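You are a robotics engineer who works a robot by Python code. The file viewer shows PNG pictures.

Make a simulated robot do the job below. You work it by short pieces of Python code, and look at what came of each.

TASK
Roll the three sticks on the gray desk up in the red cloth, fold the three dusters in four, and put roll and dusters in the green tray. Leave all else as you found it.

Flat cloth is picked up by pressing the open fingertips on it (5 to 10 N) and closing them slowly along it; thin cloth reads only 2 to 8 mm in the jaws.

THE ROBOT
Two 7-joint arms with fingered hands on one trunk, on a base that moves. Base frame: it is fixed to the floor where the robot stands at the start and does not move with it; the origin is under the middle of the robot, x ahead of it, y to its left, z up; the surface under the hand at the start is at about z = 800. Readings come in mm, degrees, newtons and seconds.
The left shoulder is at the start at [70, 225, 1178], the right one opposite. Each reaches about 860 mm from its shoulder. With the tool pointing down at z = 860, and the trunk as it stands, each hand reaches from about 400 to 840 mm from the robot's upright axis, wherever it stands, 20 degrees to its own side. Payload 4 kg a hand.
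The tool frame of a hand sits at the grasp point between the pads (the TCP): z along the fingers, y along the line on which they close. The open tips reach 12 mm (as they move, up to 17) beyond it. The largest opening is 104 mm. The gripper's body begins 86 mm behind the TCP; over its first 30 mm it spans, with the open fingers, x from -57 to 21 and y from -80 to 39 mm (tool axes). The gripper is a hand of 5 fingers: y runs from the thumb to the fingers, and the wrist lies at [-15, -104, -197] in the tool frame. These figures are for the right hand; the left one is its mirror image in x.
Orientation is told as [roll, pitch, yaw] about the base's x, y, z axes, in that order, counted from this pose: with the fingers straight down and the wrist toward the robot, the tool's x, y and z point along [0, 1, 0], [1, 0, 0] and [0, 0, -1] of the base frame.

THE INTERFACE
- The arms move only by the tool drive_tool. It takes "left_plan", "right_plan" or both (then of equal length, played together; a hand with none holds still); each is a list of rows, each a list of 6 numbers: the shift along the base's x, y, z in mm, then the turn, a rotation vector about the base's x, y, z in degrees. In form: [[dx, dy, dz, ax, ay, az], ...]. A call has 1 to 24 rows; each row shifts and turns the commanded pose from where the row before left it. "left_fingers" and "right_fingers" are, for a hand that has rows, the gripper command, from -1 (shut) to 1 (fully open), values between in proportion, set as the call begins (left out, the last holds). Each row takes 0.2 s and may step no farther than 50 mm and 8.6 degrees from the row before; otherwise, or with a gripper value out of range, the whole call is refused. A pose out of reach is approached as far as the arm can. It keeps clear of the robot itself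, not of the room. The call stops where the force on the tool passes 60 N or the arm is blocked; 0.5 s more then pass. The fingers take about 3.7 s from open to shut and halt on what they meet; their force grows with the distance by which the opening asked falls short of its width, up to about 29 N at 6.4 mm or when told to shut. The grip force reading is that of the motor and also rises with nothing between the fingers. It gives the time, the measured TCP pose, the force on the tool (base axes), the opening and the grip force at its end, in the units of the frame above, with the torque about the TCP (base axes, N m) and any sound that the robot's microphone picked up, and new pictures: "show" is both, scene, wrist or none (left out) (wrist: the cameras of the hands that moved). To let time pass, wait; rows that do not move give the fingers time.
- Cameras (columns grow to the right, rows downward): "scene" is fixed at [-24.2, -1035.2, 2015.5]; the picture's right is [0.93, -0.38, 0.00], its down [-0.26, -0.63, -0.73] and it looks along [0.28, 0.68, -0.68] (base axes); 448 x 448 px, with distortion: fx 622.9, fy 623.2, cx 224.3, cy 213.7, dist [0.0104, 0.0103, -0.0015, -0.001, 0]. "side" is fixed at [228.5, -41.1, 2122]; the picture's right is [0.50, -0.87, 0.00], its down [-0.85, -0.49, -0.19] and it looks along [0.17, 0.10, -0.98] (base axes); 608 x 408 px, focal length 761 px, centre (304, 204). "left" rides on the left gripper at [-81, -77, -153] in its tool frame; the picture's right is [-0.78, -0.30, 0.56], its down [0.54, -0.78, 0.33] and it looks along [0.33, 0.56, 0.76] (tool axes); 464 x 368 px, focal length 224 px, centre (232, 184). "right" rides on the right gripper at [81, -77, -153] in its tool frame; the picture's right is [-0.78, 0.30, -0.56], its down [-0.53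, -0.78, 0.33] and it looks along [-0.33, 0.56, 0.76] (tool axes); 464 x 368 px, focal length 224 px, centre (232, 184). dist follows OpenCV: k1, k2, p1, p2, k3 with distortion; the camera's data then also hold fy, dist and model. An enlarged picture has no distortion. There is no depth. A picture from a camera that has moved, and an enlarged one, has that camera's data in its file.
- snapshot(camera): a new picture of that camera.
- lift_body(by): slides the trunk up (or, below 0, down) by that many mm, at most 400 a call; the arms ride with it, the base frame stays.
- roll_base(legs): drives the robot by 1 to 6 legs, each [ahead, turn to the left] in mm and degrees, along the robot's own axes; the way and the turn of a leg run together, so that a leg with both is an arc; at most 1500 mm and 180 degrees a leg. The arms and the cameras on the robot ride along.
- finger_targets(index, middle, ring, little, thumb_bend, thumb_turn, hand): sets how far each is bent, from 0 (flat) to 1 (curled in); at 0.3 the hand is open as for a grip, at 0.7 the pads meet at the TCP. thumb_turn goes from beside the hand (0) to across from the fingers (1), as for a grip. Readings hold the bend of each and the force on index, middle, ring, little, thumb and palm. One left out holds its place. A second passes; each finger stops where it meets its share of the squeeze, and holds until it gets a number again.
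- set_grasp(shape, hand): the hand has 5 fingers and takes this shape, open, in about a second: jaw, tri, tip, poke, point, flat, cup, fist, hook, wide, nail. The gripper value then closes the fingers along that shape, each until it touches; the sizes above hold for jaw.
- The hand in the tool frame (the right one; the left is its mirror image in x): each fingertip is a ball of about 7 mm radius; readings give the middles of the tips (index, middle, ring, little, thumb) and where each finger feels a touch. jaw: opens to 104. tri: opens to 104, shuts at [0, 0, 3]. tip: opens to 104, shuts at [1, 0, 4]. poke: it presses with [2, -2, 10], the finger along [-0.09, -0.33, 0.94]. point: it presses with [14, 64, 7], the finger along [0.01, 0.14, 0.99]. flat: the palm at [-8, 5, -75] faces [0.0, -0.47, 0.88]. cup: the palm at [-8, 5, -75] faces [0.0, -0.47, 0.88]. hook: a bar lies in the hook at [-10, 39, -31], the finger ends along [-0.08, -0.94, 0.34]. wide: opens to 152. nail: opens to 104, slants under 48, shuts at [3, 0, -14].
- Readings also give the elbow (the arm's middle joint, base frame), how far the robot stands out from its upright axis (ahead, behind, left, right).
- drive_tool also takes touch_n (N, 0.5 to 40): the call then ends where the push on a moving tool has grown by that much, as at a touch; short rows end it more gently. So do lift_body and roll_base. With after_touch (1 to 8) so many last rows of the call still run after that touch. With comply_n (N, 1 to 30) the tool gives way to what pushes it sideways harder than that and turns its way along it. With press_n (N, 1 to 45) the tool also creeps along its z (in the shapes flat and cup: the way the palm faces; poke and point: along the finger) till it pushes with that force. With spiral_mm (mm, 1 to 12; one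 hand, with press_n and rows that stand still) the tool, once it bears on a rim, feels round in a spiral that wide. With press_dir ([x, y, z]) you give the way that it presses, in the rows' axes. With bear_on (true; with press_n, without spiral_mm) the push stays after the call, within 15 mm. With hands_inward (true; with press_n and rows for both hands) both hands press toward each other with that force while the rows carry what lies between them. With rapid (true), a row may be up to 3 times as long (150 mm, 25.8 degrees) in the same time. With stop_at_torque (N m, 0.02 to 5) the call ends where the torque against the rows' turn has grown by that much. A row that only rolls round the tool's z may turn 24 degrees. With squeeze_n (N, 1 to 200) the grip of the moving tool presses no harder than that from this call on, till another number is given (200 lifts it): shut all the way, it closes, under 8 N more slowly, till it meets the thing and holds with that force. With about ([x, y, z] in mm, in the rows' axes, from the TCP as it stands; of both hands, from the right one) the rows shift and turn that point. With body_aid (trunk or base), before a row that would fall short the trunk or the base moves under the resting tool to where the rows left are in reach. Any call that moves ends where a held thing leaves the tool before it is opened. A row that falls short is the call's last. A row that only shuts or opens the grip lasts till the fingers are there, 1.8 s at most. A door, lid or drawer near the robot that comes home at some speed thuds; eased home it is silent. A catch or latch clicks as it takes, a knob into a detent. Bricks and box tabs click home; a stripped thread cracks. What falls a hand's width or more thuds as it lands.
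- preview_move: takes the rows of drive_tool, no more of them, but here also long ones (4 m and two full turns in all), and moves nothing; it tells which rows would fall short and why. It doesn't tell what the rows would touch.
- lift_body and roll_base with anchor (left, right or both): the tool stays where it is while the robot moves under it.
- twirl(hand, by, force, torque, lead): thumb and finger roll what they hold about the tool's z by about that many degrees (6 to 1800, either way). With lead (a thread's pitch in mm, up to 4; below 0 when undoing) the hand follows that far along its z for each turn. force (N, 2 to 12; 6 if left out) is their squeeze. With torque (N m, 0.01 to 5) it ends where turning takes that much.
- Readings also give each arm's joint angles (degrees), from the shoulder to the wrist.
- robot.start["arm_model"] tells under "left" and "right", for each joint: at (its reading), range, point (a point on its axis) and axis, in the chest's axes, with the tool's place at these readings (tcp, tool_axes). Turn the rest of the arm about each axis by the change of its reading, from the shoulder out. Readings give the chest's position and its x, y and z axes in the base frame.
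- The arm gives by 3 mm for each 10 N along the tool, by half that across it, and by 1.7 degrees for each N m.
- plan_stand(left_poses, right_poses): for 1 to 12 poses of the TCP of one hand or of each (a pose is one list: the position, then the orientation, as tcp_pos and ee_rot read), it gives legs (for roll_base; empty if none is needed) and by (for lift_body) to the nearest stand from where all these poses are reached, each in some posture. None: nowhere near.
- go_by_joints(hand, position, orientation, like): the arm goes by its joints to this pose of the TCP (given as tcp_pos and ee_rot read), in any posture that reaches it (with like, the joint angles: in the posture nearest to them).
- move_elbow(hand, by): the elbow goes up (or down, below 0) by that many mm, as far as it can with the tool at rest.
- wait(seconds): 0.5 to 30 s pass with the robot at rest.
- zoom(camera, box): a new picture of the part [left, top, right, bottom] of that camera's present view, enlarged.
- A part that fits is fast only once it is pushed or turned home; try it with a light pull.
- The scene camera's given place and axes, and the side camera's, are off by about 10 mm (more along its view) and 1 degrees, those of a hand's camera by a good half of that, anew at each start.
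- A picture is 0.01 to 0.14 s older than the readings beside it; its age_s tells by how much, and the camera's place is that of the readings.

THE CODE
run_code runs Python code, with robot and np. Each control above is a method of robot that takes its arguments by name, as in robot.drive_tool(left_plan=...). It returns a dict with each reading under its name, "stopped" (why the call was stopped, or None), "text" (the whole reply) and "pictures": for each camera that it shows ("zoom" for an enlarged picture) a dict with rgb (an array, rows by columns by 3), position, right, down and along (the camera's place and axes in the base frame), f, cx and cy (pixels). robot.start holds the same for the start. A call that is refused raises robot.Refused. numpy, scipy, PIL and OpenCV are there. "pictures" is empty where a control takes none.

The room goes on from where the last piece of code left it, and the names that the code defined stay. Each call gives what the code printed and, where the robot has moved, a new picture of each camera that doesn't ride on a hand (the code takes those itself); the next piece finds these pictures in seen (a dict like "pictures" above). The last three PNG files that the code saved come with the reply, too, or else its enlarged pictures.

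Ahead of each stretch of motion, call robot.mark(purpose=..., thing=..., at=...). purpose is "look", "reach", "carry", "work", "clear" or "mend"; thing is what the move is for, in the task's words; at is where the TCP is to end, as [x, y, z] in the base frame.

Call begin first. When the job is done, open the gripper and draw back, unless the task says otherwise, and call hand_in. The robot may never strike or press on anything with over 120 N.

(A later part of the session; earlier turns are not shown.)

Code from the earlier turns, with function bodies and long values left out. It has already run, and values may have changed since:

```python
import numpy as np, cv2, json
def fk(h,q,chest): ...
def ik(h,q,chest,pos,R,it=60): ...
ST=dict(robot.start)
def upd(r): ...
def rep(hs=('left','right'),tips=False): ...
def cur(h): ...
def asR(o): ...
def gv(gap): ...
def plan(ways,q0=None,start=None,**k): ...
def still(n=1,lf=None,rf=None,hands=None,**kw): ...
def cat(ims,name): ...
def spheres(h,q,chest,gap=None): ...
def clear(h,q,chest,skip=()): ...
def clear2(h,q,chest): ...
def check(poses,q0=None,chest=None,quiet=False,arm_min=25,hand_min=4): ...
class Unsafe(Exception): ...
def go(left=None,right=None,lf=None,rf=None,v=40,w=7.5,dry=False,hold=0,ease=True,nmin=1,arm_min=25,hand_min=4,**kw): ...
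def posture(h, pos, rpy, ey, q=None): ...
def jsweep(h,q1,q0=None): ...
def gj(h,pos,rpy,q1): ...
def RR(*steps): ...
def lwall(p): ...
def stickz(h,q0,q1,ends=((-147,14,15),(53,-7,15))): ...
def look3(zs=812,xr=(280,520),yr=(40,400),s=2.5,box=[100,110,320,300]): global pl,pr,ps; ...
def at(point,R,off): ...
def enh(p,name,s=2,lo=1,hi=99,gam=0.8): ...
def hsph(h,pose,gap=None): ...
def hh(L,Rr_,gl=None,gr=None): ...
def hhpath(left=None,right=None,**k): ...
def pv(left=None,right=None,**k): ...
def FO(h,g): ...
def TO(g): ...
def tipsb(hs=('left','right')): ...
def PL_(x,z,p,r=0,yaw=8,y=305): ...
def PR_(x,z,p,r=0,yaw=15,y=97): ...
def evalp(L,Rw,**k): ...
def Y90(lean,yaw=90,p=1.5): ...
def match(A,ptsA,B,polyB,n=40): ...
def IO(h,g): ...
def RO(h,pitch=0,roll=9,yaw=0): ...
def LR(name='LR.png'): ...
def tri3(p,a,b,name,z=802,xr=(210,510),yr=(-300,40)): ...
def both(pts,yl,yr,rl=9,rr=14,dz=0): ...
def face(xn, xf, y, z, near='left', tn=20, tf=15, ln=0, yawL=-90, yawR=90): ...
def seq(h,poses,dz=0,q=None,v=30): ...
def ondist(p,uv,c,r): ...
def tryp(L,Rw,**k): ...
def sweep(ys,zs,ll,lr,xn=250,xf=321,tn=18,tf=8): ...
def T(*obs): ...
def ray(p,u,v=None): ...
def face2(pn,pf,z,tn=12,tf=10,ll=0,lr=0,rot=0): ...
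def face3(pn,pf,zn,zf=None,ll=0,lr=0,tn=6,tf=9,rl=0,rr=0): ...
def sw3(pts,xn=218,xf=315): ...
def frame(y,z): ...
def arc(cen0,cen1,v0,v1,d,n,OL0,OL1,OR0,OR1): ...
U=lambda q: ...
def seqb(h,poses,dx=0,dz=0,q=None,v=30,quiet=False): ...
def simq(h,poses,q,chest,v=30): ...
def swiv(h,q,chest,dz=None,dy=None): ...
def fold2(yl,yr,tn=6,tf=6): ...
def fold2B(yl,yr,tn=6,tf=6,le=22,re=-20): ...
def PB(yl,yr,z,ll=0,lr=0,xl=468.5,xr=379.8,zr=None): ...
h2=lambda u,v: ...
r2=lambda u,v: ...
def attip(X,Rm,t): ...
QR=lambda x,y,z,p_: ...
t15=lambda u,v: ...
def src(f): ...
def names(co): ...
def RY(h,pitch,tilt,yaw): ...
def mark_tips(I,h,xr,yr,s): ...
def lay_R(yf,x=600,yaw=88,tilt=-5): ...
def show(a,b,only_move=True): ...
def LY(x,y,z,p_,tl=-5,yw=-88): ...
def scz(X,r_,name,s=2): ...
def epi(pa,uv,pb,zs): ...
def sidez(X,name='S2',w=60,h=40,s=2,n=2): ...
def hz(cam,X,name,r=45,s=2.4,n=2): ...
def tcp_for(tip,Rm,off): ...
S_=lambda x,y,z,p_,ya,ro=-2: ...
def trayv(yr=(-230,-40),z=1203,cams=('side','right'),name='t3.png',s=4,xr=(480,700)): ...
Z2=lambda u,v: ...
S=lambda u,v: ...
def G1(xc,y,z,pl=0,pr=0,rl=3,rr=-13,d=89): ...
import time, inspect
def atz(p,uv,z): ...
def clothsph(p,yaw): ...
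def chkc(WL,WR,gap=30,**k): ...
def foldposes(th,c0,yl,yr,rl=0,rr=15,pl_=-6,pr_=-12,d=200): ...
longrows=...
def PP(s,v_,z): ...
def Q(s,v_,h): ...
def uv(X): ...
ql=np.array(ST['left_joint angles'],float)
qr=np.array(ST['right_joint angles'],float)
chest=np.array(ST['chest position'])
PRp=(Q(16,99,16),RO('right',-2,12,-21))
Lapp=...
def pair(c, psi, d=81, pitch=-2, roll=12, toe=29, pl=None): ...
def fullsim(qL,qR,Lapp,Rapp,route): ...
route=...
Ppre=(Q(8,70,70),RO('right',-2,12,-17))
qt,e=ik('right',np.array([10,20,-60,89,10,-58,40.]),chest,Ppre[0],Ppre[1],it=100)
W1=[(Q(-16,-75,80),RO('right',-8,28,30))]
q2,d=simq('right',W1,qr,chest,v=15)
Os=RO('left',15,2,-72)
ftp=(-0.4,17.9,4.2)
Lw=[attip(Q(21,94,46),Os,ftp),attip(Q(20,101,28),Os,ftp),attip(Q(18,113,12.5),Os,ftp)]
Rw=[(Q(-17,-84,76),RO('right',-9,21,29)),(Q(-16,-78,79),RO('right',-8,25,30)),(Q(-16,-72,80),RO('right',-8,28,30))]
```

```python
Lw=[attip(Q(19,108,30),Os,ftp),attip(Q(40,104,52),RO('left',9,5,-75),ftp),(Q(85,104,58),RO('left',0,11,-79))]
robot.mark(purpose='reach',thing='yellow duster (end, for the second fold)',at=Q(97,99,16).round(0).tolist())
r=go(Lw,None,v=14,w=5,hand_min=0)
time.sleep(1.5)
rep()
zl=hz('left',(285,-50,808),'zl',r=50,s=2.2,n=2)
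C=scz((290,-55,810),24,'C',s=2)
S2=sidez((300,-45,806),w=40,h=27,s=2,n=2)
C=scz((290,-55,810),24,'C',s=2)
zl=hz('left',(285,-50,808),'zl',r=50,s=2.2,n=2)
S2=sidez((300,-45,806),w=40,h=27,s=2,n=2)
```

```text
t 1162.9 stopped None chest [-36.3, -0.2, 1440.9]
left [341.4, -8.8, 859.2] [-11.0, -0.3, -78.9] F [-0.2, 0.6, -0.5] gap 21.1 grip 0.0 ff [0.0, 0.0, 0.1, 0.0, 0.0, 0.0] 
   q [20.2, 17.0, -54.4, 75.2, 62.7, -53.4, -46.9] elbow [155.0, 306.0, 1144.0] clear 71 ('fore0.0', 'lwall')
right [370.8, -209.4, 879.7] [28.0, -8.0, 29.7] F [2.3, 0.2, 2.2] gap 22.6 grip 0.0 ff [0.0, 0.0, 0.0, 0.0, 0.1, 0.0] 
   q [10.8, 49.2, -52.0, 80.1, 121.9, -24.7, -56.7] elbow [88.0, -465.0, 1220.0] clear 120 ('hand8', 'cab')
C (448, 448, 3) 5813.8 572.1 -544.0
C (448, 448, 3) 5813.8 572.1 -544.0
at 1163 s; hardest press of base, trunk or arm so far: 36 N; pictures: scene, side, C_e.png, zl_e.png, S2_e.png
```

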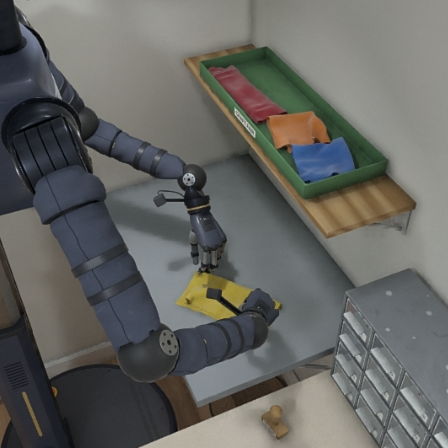

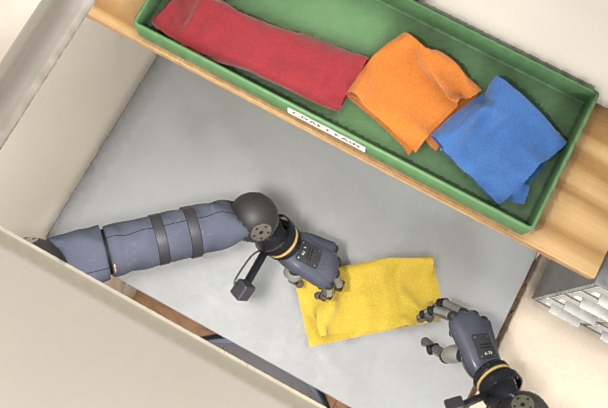

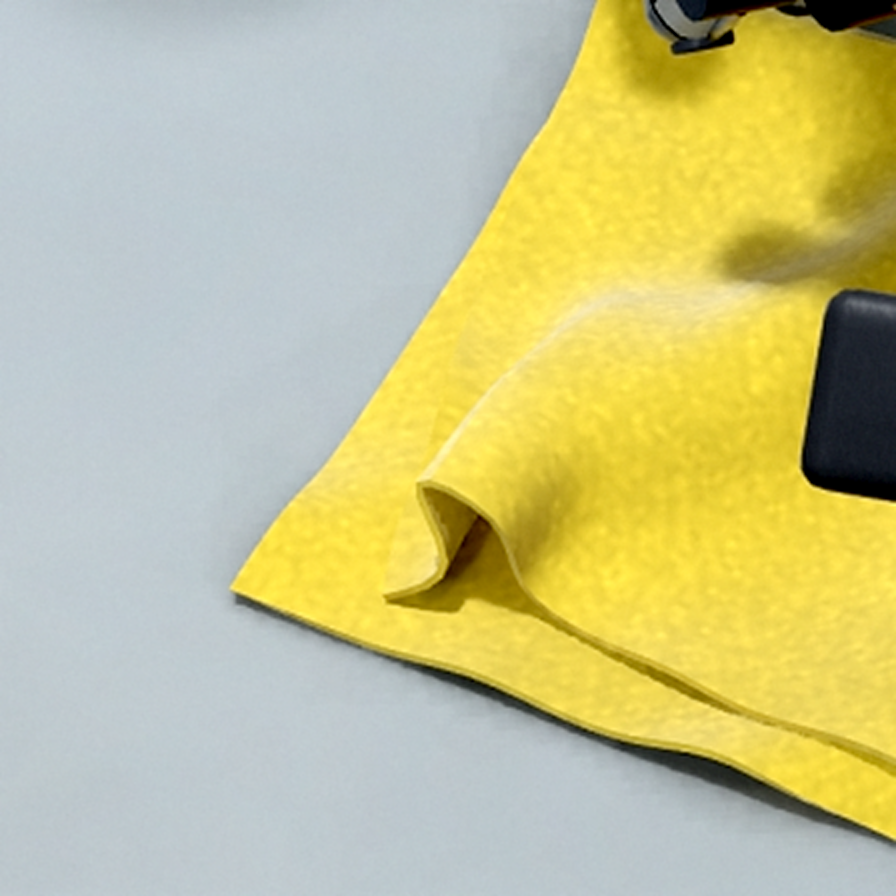

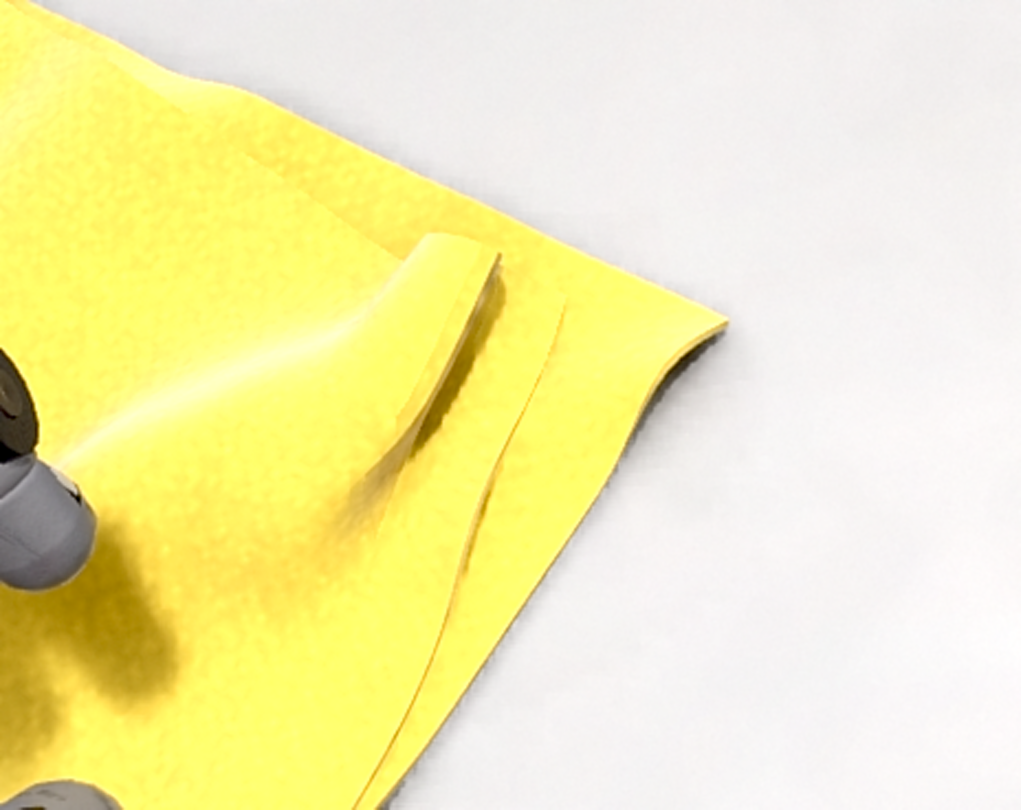

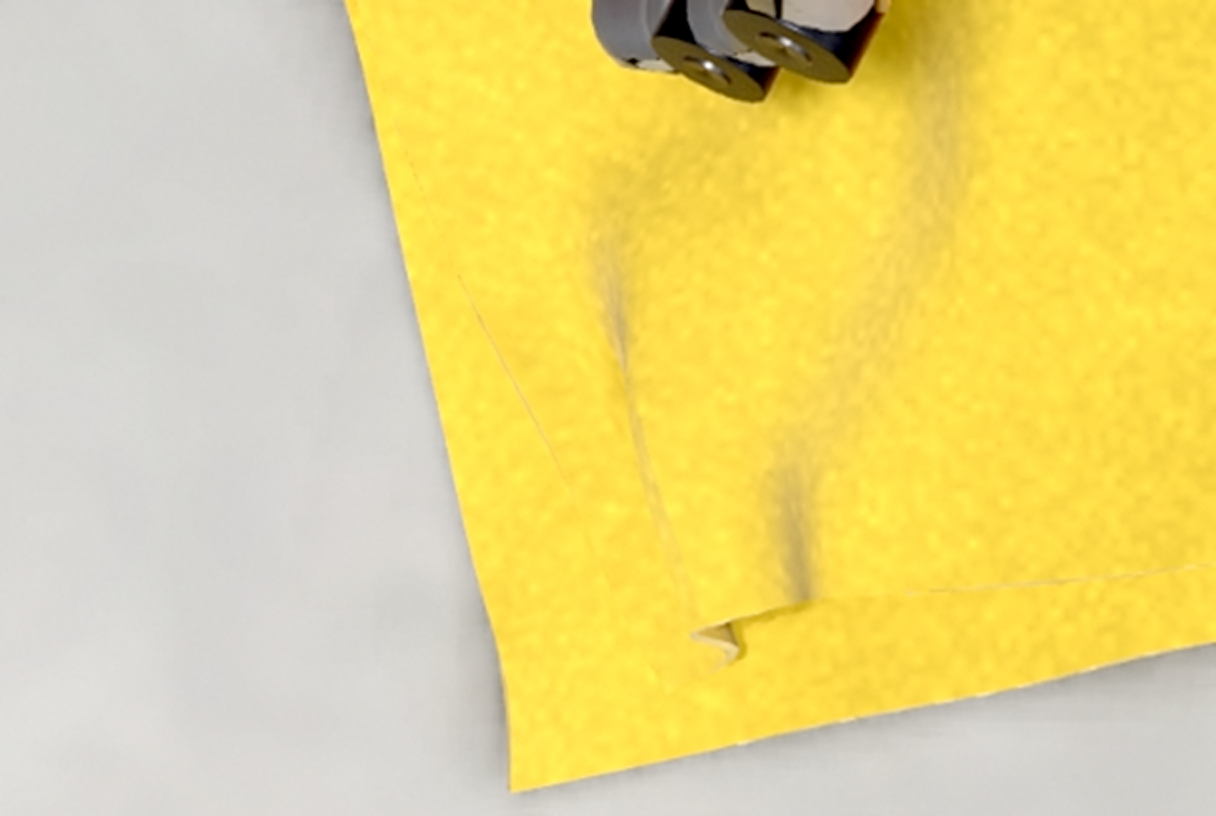

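```python
for nm,a_,b_,c_ in [('tip',(567,297),(385,598),(665,688)),('crest',(499,255),(420,485),(693,634)),('D',(729,322),(231,590),(512,792))]:
    X,e=T((zl,(a_[0]/2.2,a_[1]/2.2)),(C,(b_[0]/2,b_[1]/2)),(S2,(c_[0]/2,c_[1]/2))); print(nm,X,e,uv(X))
for nm,px in [('top side',(570,490)),('top side',(460,278)),('bot side',(440,430)),('bot side',(347,0)),('base',(812,598)),('top hem',(1000,585)),('bot hem',(1000,690)),('crest2',(630,390)),('crest3',(610,250))]:
    X=atz(S2,(px[0]/2,px[1]/2),804); print(nm,X.round(0),uv(X))
S3=sidez((380,-110,806),w=85,h=57,s=2,n=2,name='S3')
```

```text
tip [274.6 -66.  802.8] [1.0, 0.6, 1.3] [ -1.8 100.8   2.8]
crest [280.9 -64.9 821.4] [0.7, 0.2, 0.7] [ 3.9 97.7 21.4]
D [256.3 -56.  802. ] [0.5, 0.3, 0.8] [ -9.8 120.    2. ]
top side [289. -45. 804.] [ 23.1 108.1   4. ]
top side [304. -22. 804.] [ 48.6 116.5   4. ]
bot side [288. -29. 804.] [ 32.1 121.6   4. ]
bot side [325.   4. 804.] [ 81.9 124.2   4. ]
base [292. -75. 804.] [ 6.8 83.   4. ]
top hem [304. -93. 804.] [ 4.7 61.7  4. ]
bot hem [294. -98. 804.] [-6.8 63.7  4. ]
crest2 [303. -45. 804.] [33.1 99.5  4. ]
crest3 [315. -36. 804.] [49.  99.2  4. ]
at 1163 s; hardest press of base, trunk or arm so far: 36 N; pictures: S3_e.png
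```

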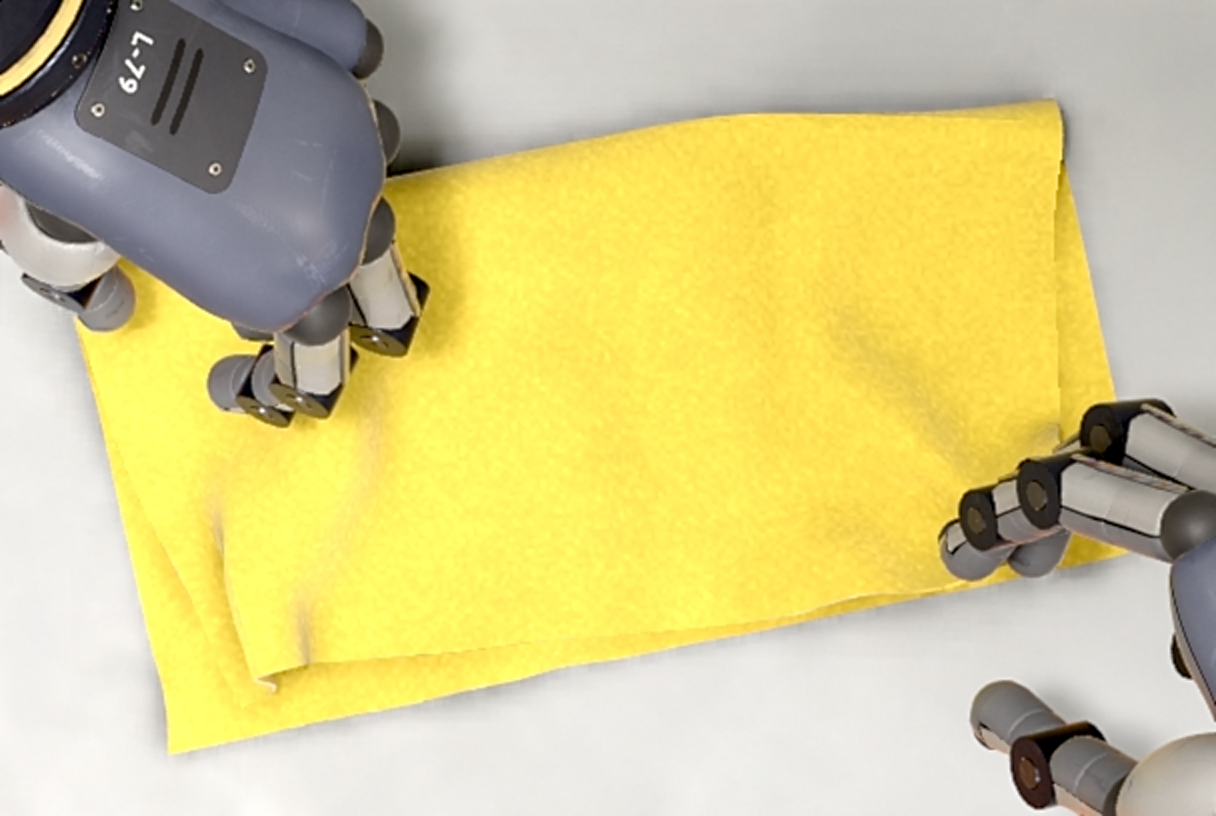

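```python
robot.mark(purpose='reach',thing='yellow duster (end, for the second fold)',at=Q(15,95,16).round(0).tolist())
upd(robot.move_elbow(hand='right',by=-45)); rep(('right',))
PLp=(Q(96,97,16),RO('left',-2,12,-80)); PRp=(Q(15,95,16),RO('right',-2,12,-21))
Rapp=[(Q(-8,-10,80),RO('right',-4,22,10)),(Q(8,66,64),RO('right',-2,14,-15)),(Q(15,94,42),PRp[1])]
Lapp2=[(Q(90,102,55),PLp[1]),(Q(94,99,48),PLp[1]),(Q(96,97,38),PLp[1])]
print(evalp(Lapp2,Rapp,v=22,w=6)); 
qr=np.array(ST['right_joint angles'],float); q=qr.copy()
for w_ in Rapp:
    q,d=simq('right',[w_],q,chest,v=15); print(q.round(0),fk('right',q,chest)[2][3].round(0))
print(tryp(Lapp2,Rapp,v=22,w=6))
```

```text
t 1164.0 stopped None chest [-36.5, 0.1, 1440.7]
right [370.3, -209.2, 879.7] [28.1, -8.0, 29.7] F [2.3, 1.2, 2.1] gap 22.6 grip 0.0 ff [0.0, 0.1, 0.1, 0.1, 0.0, 0.0] 
   q [-0.9, 39.1, -27.4, 80.1, 98.3, -37.9, -47.6] elbow [47.0, -426.0, 1179.0] clear 121 ('hand8', 'cab')
{'left': (72, 71, 305, 37, np.float64(0.0)), 'right': (211, 75, -95, 0, np.float64(0.0)), 'hh': (28, 15, 15)}
[-16.  28. -21. 100.  36. -30.  10.] [ -32. -374. 1153.]
[-30. -15.  -6. 102. -18. -32.  23.] [-110. -139. 1156.]
[-31. -22.  -6.  96. -39. -27.  40.] [-107. -102. 1168.]
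every row is in reach
at 1164 s; hardest press of base, trunk or arm so far: 36 N; pictures: scene, side
```

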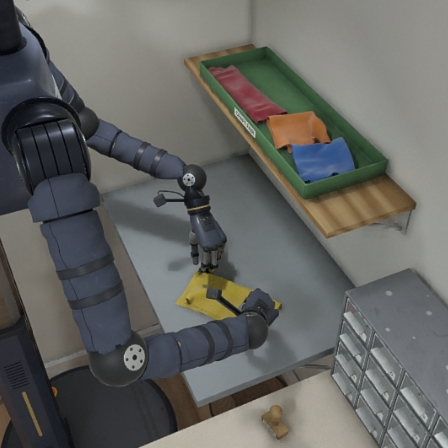

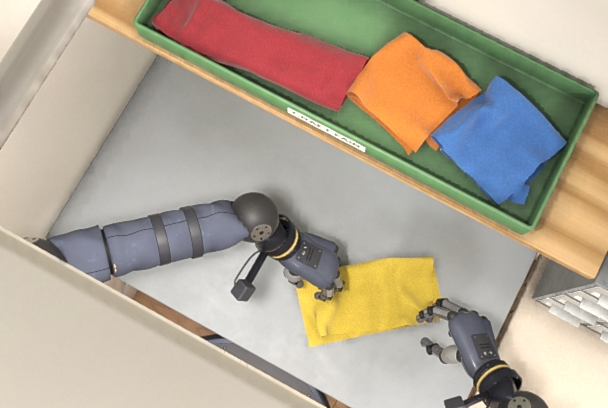

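```python
r=go(Lapp2,Rapp,lf=gv(34),rf=gv(34),v=22,w=6)
time.sleep(0.3)
rep(tips=True)
a,b=LR()
C=scz((310,-35,815),40,'C',s=2)
a,b=LR()
```

```text
t 1167.8 stopped None chest [-36.3, 0.3, 1441.0]
left [353.1, -8.3, 837.2] [-12.0, -1.7, -79.9] F [0.2, 0.0, 0.5] gap 33.6 grip 0.1 ff [0.0, 0.0, 0.0, 0.0, 0.0, 0.0] 
   q [21.7, 13.8, -53.3, 65.6, 68.6, -52.5, -56.4] elbow [165.0, 288.0, 1144.0] clear 89 ('fore0.0', 'lwall')
   tips [[-8.6, 23.9, 3.7], [8.1, 23.6, 3.7], [24.8, -6.3, -54.9], [36.4, -8.7, -61.7], [0.2, -25.0, 3.2]] bend [0.56, 0.57, 0.95, 0.96, 0.57, 1.0]
right [292.1, -60.7, 842.3] [11.9, -1.7, -20.9] F [1.1, -0.8, 2.6] gap 33.8 grip 0.1 ff [0.0, 0.0, 0.1, 0.0, 0.0, 0.0] 
   q [14.7, 26.6, -85.3, 95.6, 155.3, 73.0, -61.9] elbow [112.0, -355.0, 1147.0] clear 265 ('hand3', 'table')
   tips [[9.0, 24.4, 3.0], [-9.5, 23.8, 3.8], [-24.0, -7.5, -55.4], [-36.5, -8.1, -62.5], [-0.3, -25.3, 2.6]] bend [0.57, 0.57, 0.95, 0.96, 0.57, 1.0]
C (448, 448, 3) 3488.3 404.5 -186.3
at 1168 s; hardest press of base, trunk or arm so far: 36 N; pictures: scene, side, C.png, C_e.png, LR.png
```

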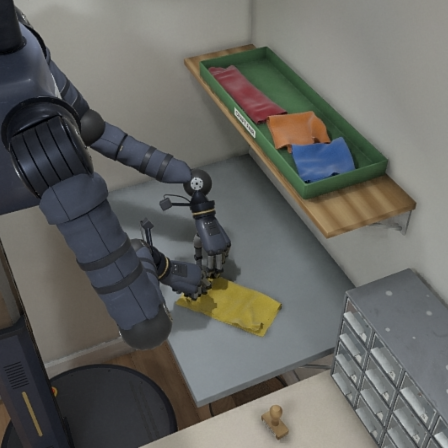

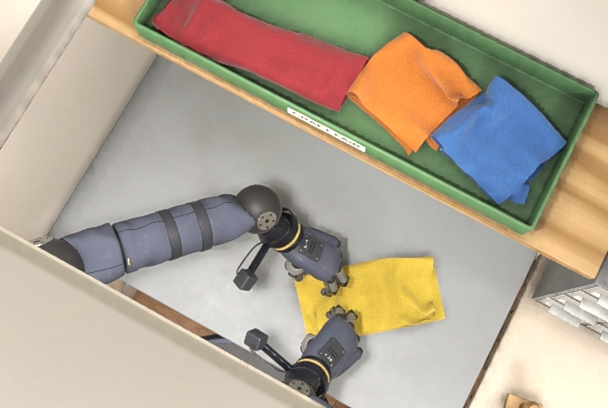

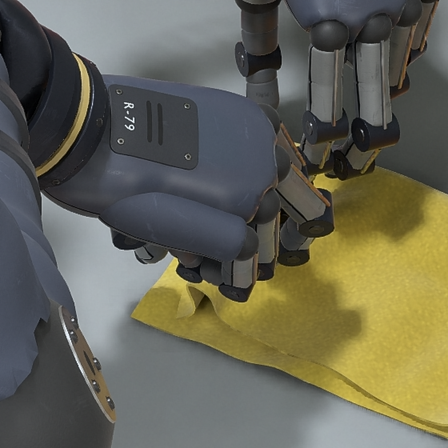

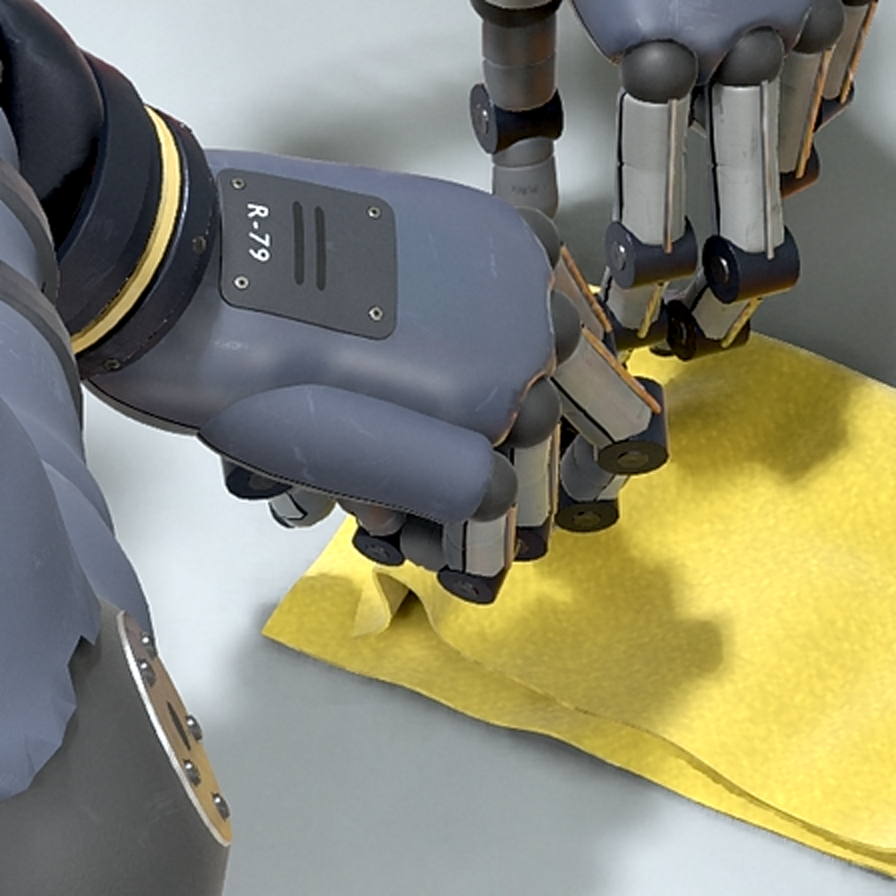

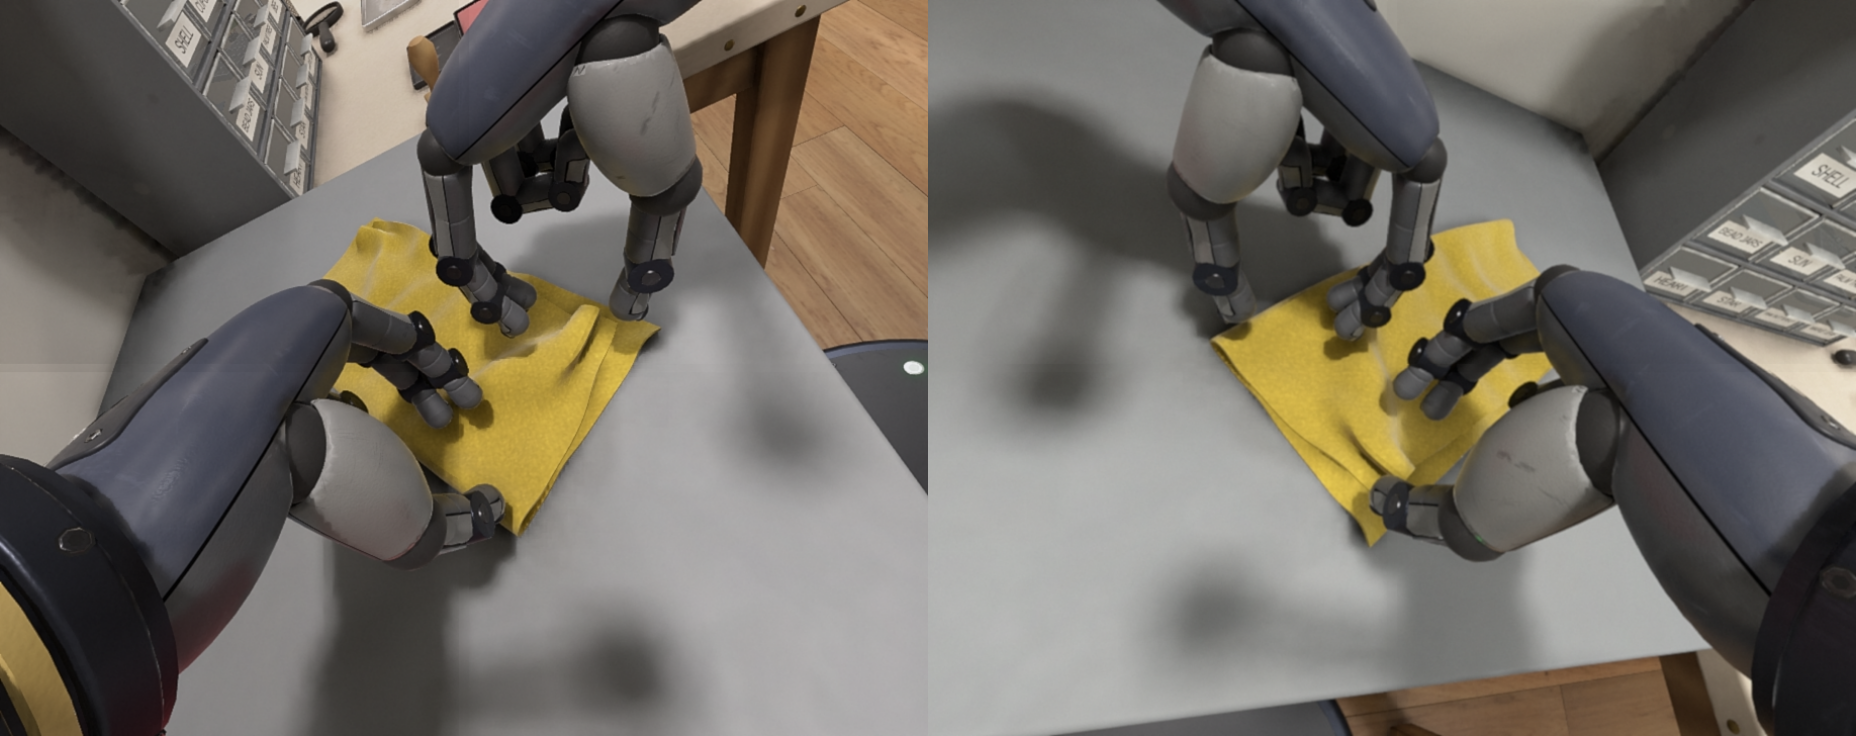

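```python
Lr=[PLp]+[w[0] for w in route]; Rr_=[PRp]+[w[1] for w in route]
print(robot.preview_move(left_plan=longrows('left',Lr),right_plan=longrows('right',Rr_))['text'][:1500])
qr=np.array(ST['right_joint angles'],float)
qf=qr.copy(); qf[4]-=180; qf[5]=-qf[5]; qf[6]+=180
pr,Rr=cur('right')
qf,e=ik('right',qf,chest,np.array(pr),asR(Rr),it=100); print(qf.round(0),e,fk('right',qf,chest)[2][3].round(0))
```

```text
right hand would fall short: row 3, 4, 5, 6, 7, 8, 9, 10, 11, 12, 13 (row 3: joint 5 at its end (1 is at the shoulder); short by 23.0 mm and 2.0 degrees; another posture of the arm reaches the last pose; with body_aid the robot looks for a place from which the rows are in reach)
left fingertips at the last pose, as now bent (base frame): [[568.0, 11.0, 1241.0], [577.0, 26.0, 1237.0], [553.0, 73.0, 1280.0], [557.0, 85.0, 1283.0], [531.0, 41.0, 1227.0]]
right fingertips at the last pose, as now bent (base frame): [[568.0, -31.0, 1241.0], [578.0, -46.0, 1237.0], [553.0, -93.0, 1279.0], [558.0, -105.0, 1283.0], [532.0, -62.0, 1226.0]]
[ 15.  27. -85.  96. -25. -73. 118.] 0.002385536213572393 [ 112. -355. 1147.]
at 1168 s; hardest press of base, trunk or arm so far: 36 N; pictures: scene, side
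```

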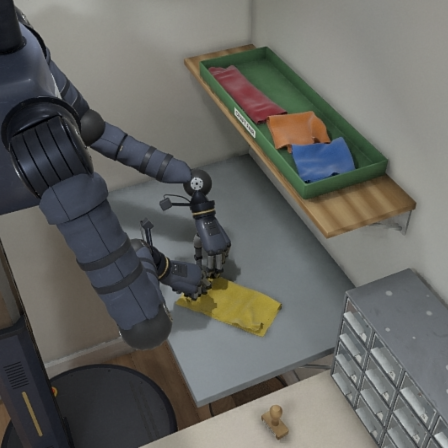

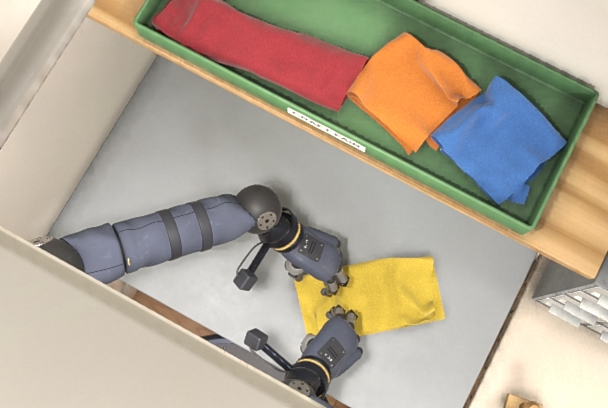

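```python
def pair2(c,psi,d=81,pl=-2,rl=12,tl=29,pr=-2,rr=12,tr=30,dzr=0):
    f=np.array([np.cos(np.radians(psi)),np.sin(np.radians(psi)),0]); s=np.array([-f[1],f[0],0]); c=np.array(c,float)
    return (c+s*d/2,RO('left',pl,rl,psi-tl)),(c-s*d/2+[0,0,dzr],RO('right',pr,rr,psi+tr))
tail=route[3:]
def prev(rt):
    Lr=[PLp]+[w[0] for w in rt]; Rr_=[PRp]+[w[1] for w in rt]
    t=robot.preview_move(left_plan=longrows('left',Lr),right_plan=longrows('right',Rr_))['text']
    return [l[:170] for l in t.split('\n') if 'fingertips' not in l]
cands={
 'A':[pair2((345,-62,870),-45,rr=15),pair2((372,-115,930),-22,rr=22,tr=32),pair2((378,-150,990),-3,rr=26,tr=35,pr=-8),pair2((375,-120,1060),0,rr=26,rl=16,pr=-10,pl=-8),pair2((372,-80,1130),0,rr=24,rl=18,pr=-12,pl=-10)],
 'B':[pair2((345,-62,870),-48,rr=16,tr=38),pair2((372,-115,930),-35,rr=22,tr=50),pair2((378,-140,1000),-22,rr=26,tr=55,pr=-8),pair2((375,-120,1060),-8,rr=26,rl=16,pr=-10,pl=-8,tr=42),pair2((372,-80,1130),0,rr=24,rl=18,pr=-12,pl=-10)],
 'C':[pair2((345,-62,870),-48,rr=18,tr=38,pr=-8),pair2((372,-110,930),-35,rr=26,tr=50,pr=-15),pair2((378,-120,1000),-22,rr=28,tr=55,pr=-15),pair2((375,-100,1060),-8,rr=26,rl=16,pr=-12,pl=-8,tr=42),pair2((372,-75,1130),0,rr=24,rl=18,pr=-12,pl=-10)],
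}
for k,c_ in cands.items():
    print(k,prev(c_+tail),[hh(a_,b_,0,0)[0] for a_,b_ in c_])
```

```text
A ['right hand would fall short: row 7, 8, 9, 10 (row 7: joint 3, 5 at its end (1 is at the shoulder); short by 71.0 mm and 6.0 degrees; another posture of the arm reaches th'] [36, 47, 46, 47, 47]
B ['right hand would fall short: row 7, 8, 9, 10 (row 7: joint 3, 5 at its end (1 is at the shoulder); short by 71.0 mm and 6.0 degrees; another posture of the arm reaches th'] [37, 36, 41, 46, 47]
C ['every row is in reach'] [44, 47, 47, 46, 47]
at 1168 s; hardest press of base, trunk or arm so far: 36 N; pictures: scene, side
```

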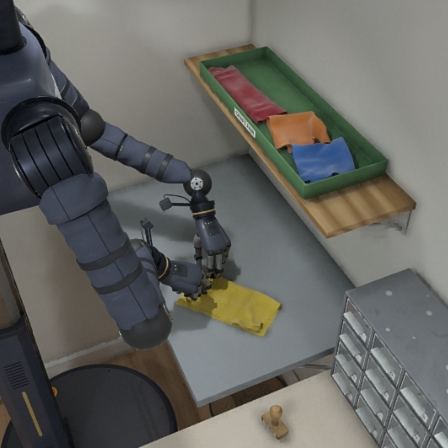

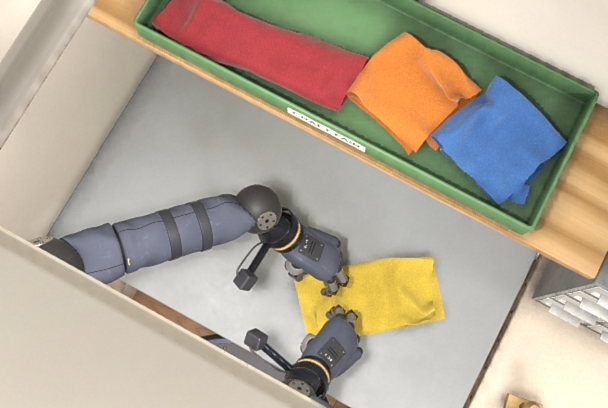

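```python
Lw=[(Q(96,97,24),PLp[1]),(Q(96,97,18),PLp[1])]
Rw=[(Q(15,95,26),PRp[1]),(Q(15,95,17),PRp[1])]
r=go(Lw,Rw,v=6,hand_min=0)
r=still(6,hands=['left','right'],press_n=8,press_dir=[0,0,-1])
rep(tips=True)
zl=hz('left',Q(55,97,8),'zl',r=95,s=2.4,n=1)
zr=hz('right',Q(55,97,8),'zr',r=95,s=2.4,n=1)
```

```text
{'left_mean force': [-0.09, -0.5, 6.49], 'right_mean force': [-0.01, -0.55, 5.57], 'hardest press of base, trunk or arm so far': '36 N', 'stops so far': 2}
t 1170.9 stopped None chest [-37.9, 0.1, 1441.0]
left [354.2, -8.6, 814.4] [-12.2, -2.0, -79.9] F [-0.4, 0.1, 8.7] gap 31.0 grip 0.1 ff [0.0, 0.0, 0.0, 0.0, 0.1, 0.1] 
   q [22.0, 11.0, -52.5, 58.0, 71.2, -50.8, -62.8] elbow [168.0, 272.0, 1143.0] clear 105 ('fore0.0', 'lwall')
   tips [[-8.6, 23.9, 3.7], [8.1, 23.6, 3.7], [24.8, -6.3, -54.9], [36.4, -8.7, -61.7], [0.6, -25.4, 3.5]] bend [0.56, 0.57, 0.95, 0.96, 0.59, 1.0]
right [291.7, -60.4, 813.6] [12.1, -2.3, -20.9] F [-0.2, -0.8, 7.0] gap 35.2 grip 0.0 ff [0.0, 0.0, 0.1, 0.0, 0.0, 0.0] 
   q [13.7, 24.2, -85.5, 88.4, 152.8, 69.0, -59.0] elbow [108.0, -342.0, 1141.0] clear 256 ('hand3', 'table')
   tips [[9.0, 24.4, 3.0], [-7.9, 23.5, 2.9], [-24.0, -7.5, -55.4], [-36.5, -8.1, -62.5], [-0.3, -25.3, 2.6]] bend [0.57, 0.57, 0.95, 0.96, 0.56, 1.0]
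at 1171 s; hardest press of base, trunk or arm so far: 36 N; pictures: scene, side, zl_e.png, zr_e.png
```

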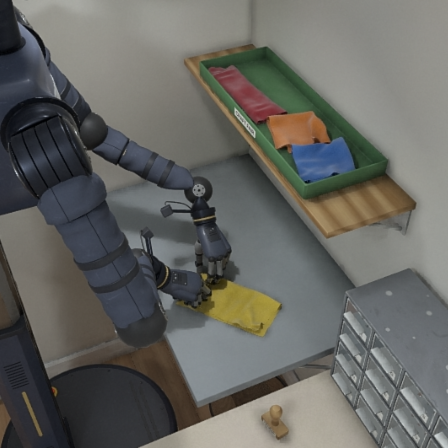

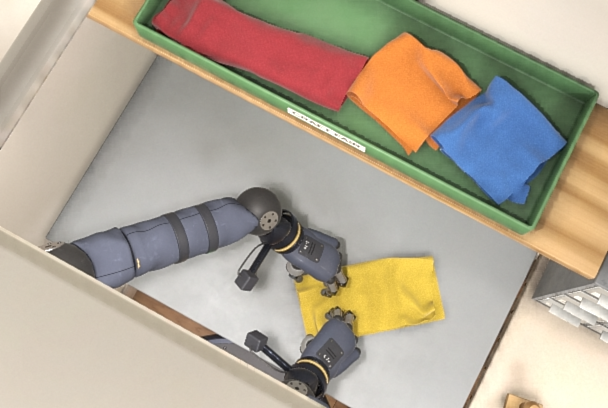

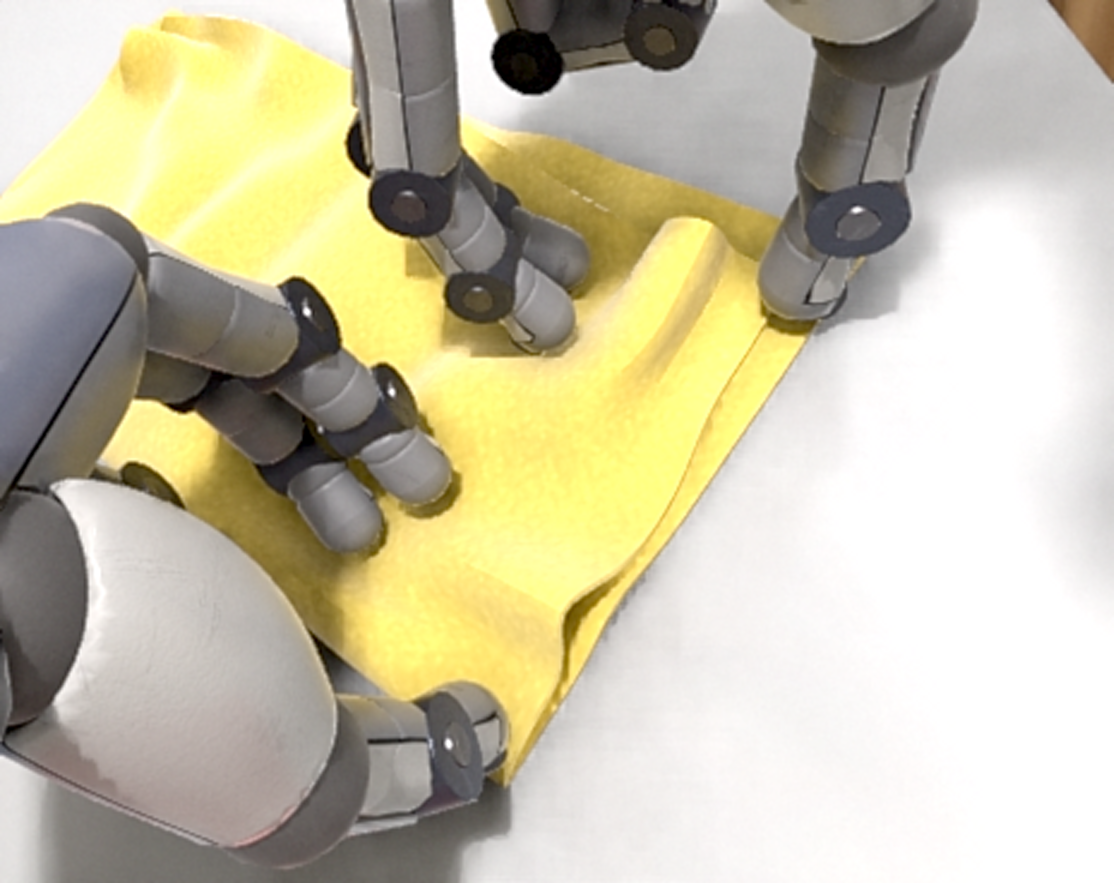

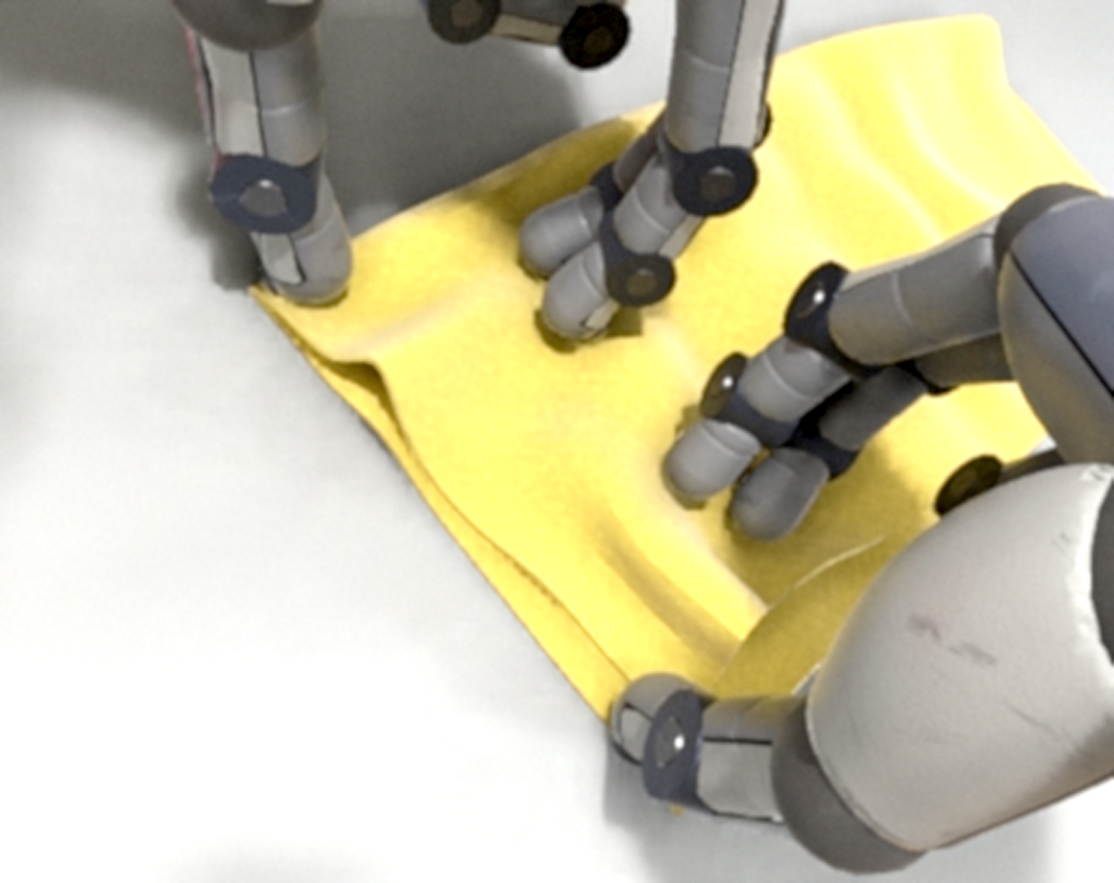

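```python
r=still(9,lf=-1,rf=-1,press_n=8,press_dir=[0,0,-1],squeeze_n=16)
rep(tips=True)
zl=hz('left',Q(55,97,8),'zl',r=95,s=2.4,n=1)
zr=hz('right',Q(55,97,8),'zr',r=95,s=2.4,n=1)
C=scz((310,-45,815),34,'C',s=2)
```

```text
{'left_mean force': [-2.6, -0.56, 7.72], 'right_mean force': [0.91, 1.25, 7.5], 'hardest press of base, trunk or arm so far': '36 N', 'stops so far': 2}
t 1175.0 stopped None chest [-37.9, 0.6, 1441.0]
left [353.5, -8.3, 812.7] [-12.3, -2.2, -79.9] F [-2.7, -0.4, 7.8] gap 0.8 grip 16.3 ff [0.0, 0.0, 0.0, 0.0, 0.0, 0.0] 
   q [21.9, 10.9, -52.3, 57.5, 71.7, -50.7, -63.6] elbow [167.0, 272.0, 1142.0] clear 105 ('fore0.0', 'lwall')
   tips [[-9.3, 4.1, 5.0], [9.2, 10.8, 2.0], [24.9, -3.9, -64.6], [36.9, -4.1, -69.7], [1.2, -4.8, 2.0]] bend [0.68, 0.68, 1.0, 1.0, 0.71, 1.0]
right [292.3, -58.4, 812.9] [12.4, -2.3, -20.7] F [0.1, 1.1, 8.4] gap 2.4 grip 15.8 ff [0.1, 0.0, 0.0, 0.0, 0.1, 0.0] 
   q [13.7, 24.1, -85.4, 88.1, 152.6, 68.5, -58.8] elbow [108.0, -342.0, 1141.0] clear 260 ('hand6', 'table')
   tips [[6.1, 3.4, 4.9], [-8.1, 17.6, 1.7], [-25.6, -5.6, -64.7], [-36.7, -6.5, -69.8], [-3.9, -2.2, 0.9]] bend [0.68, 0.64, 1.0, 1.0, 0.7, 1.0]
C (448, 448, 3) 4101.4 429.9 -278.4
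at 1175 s; hardest press of base, trunk or arm so far: 36 N; pictures: scene, side, zr_e.png, C.png, C_e.png
```

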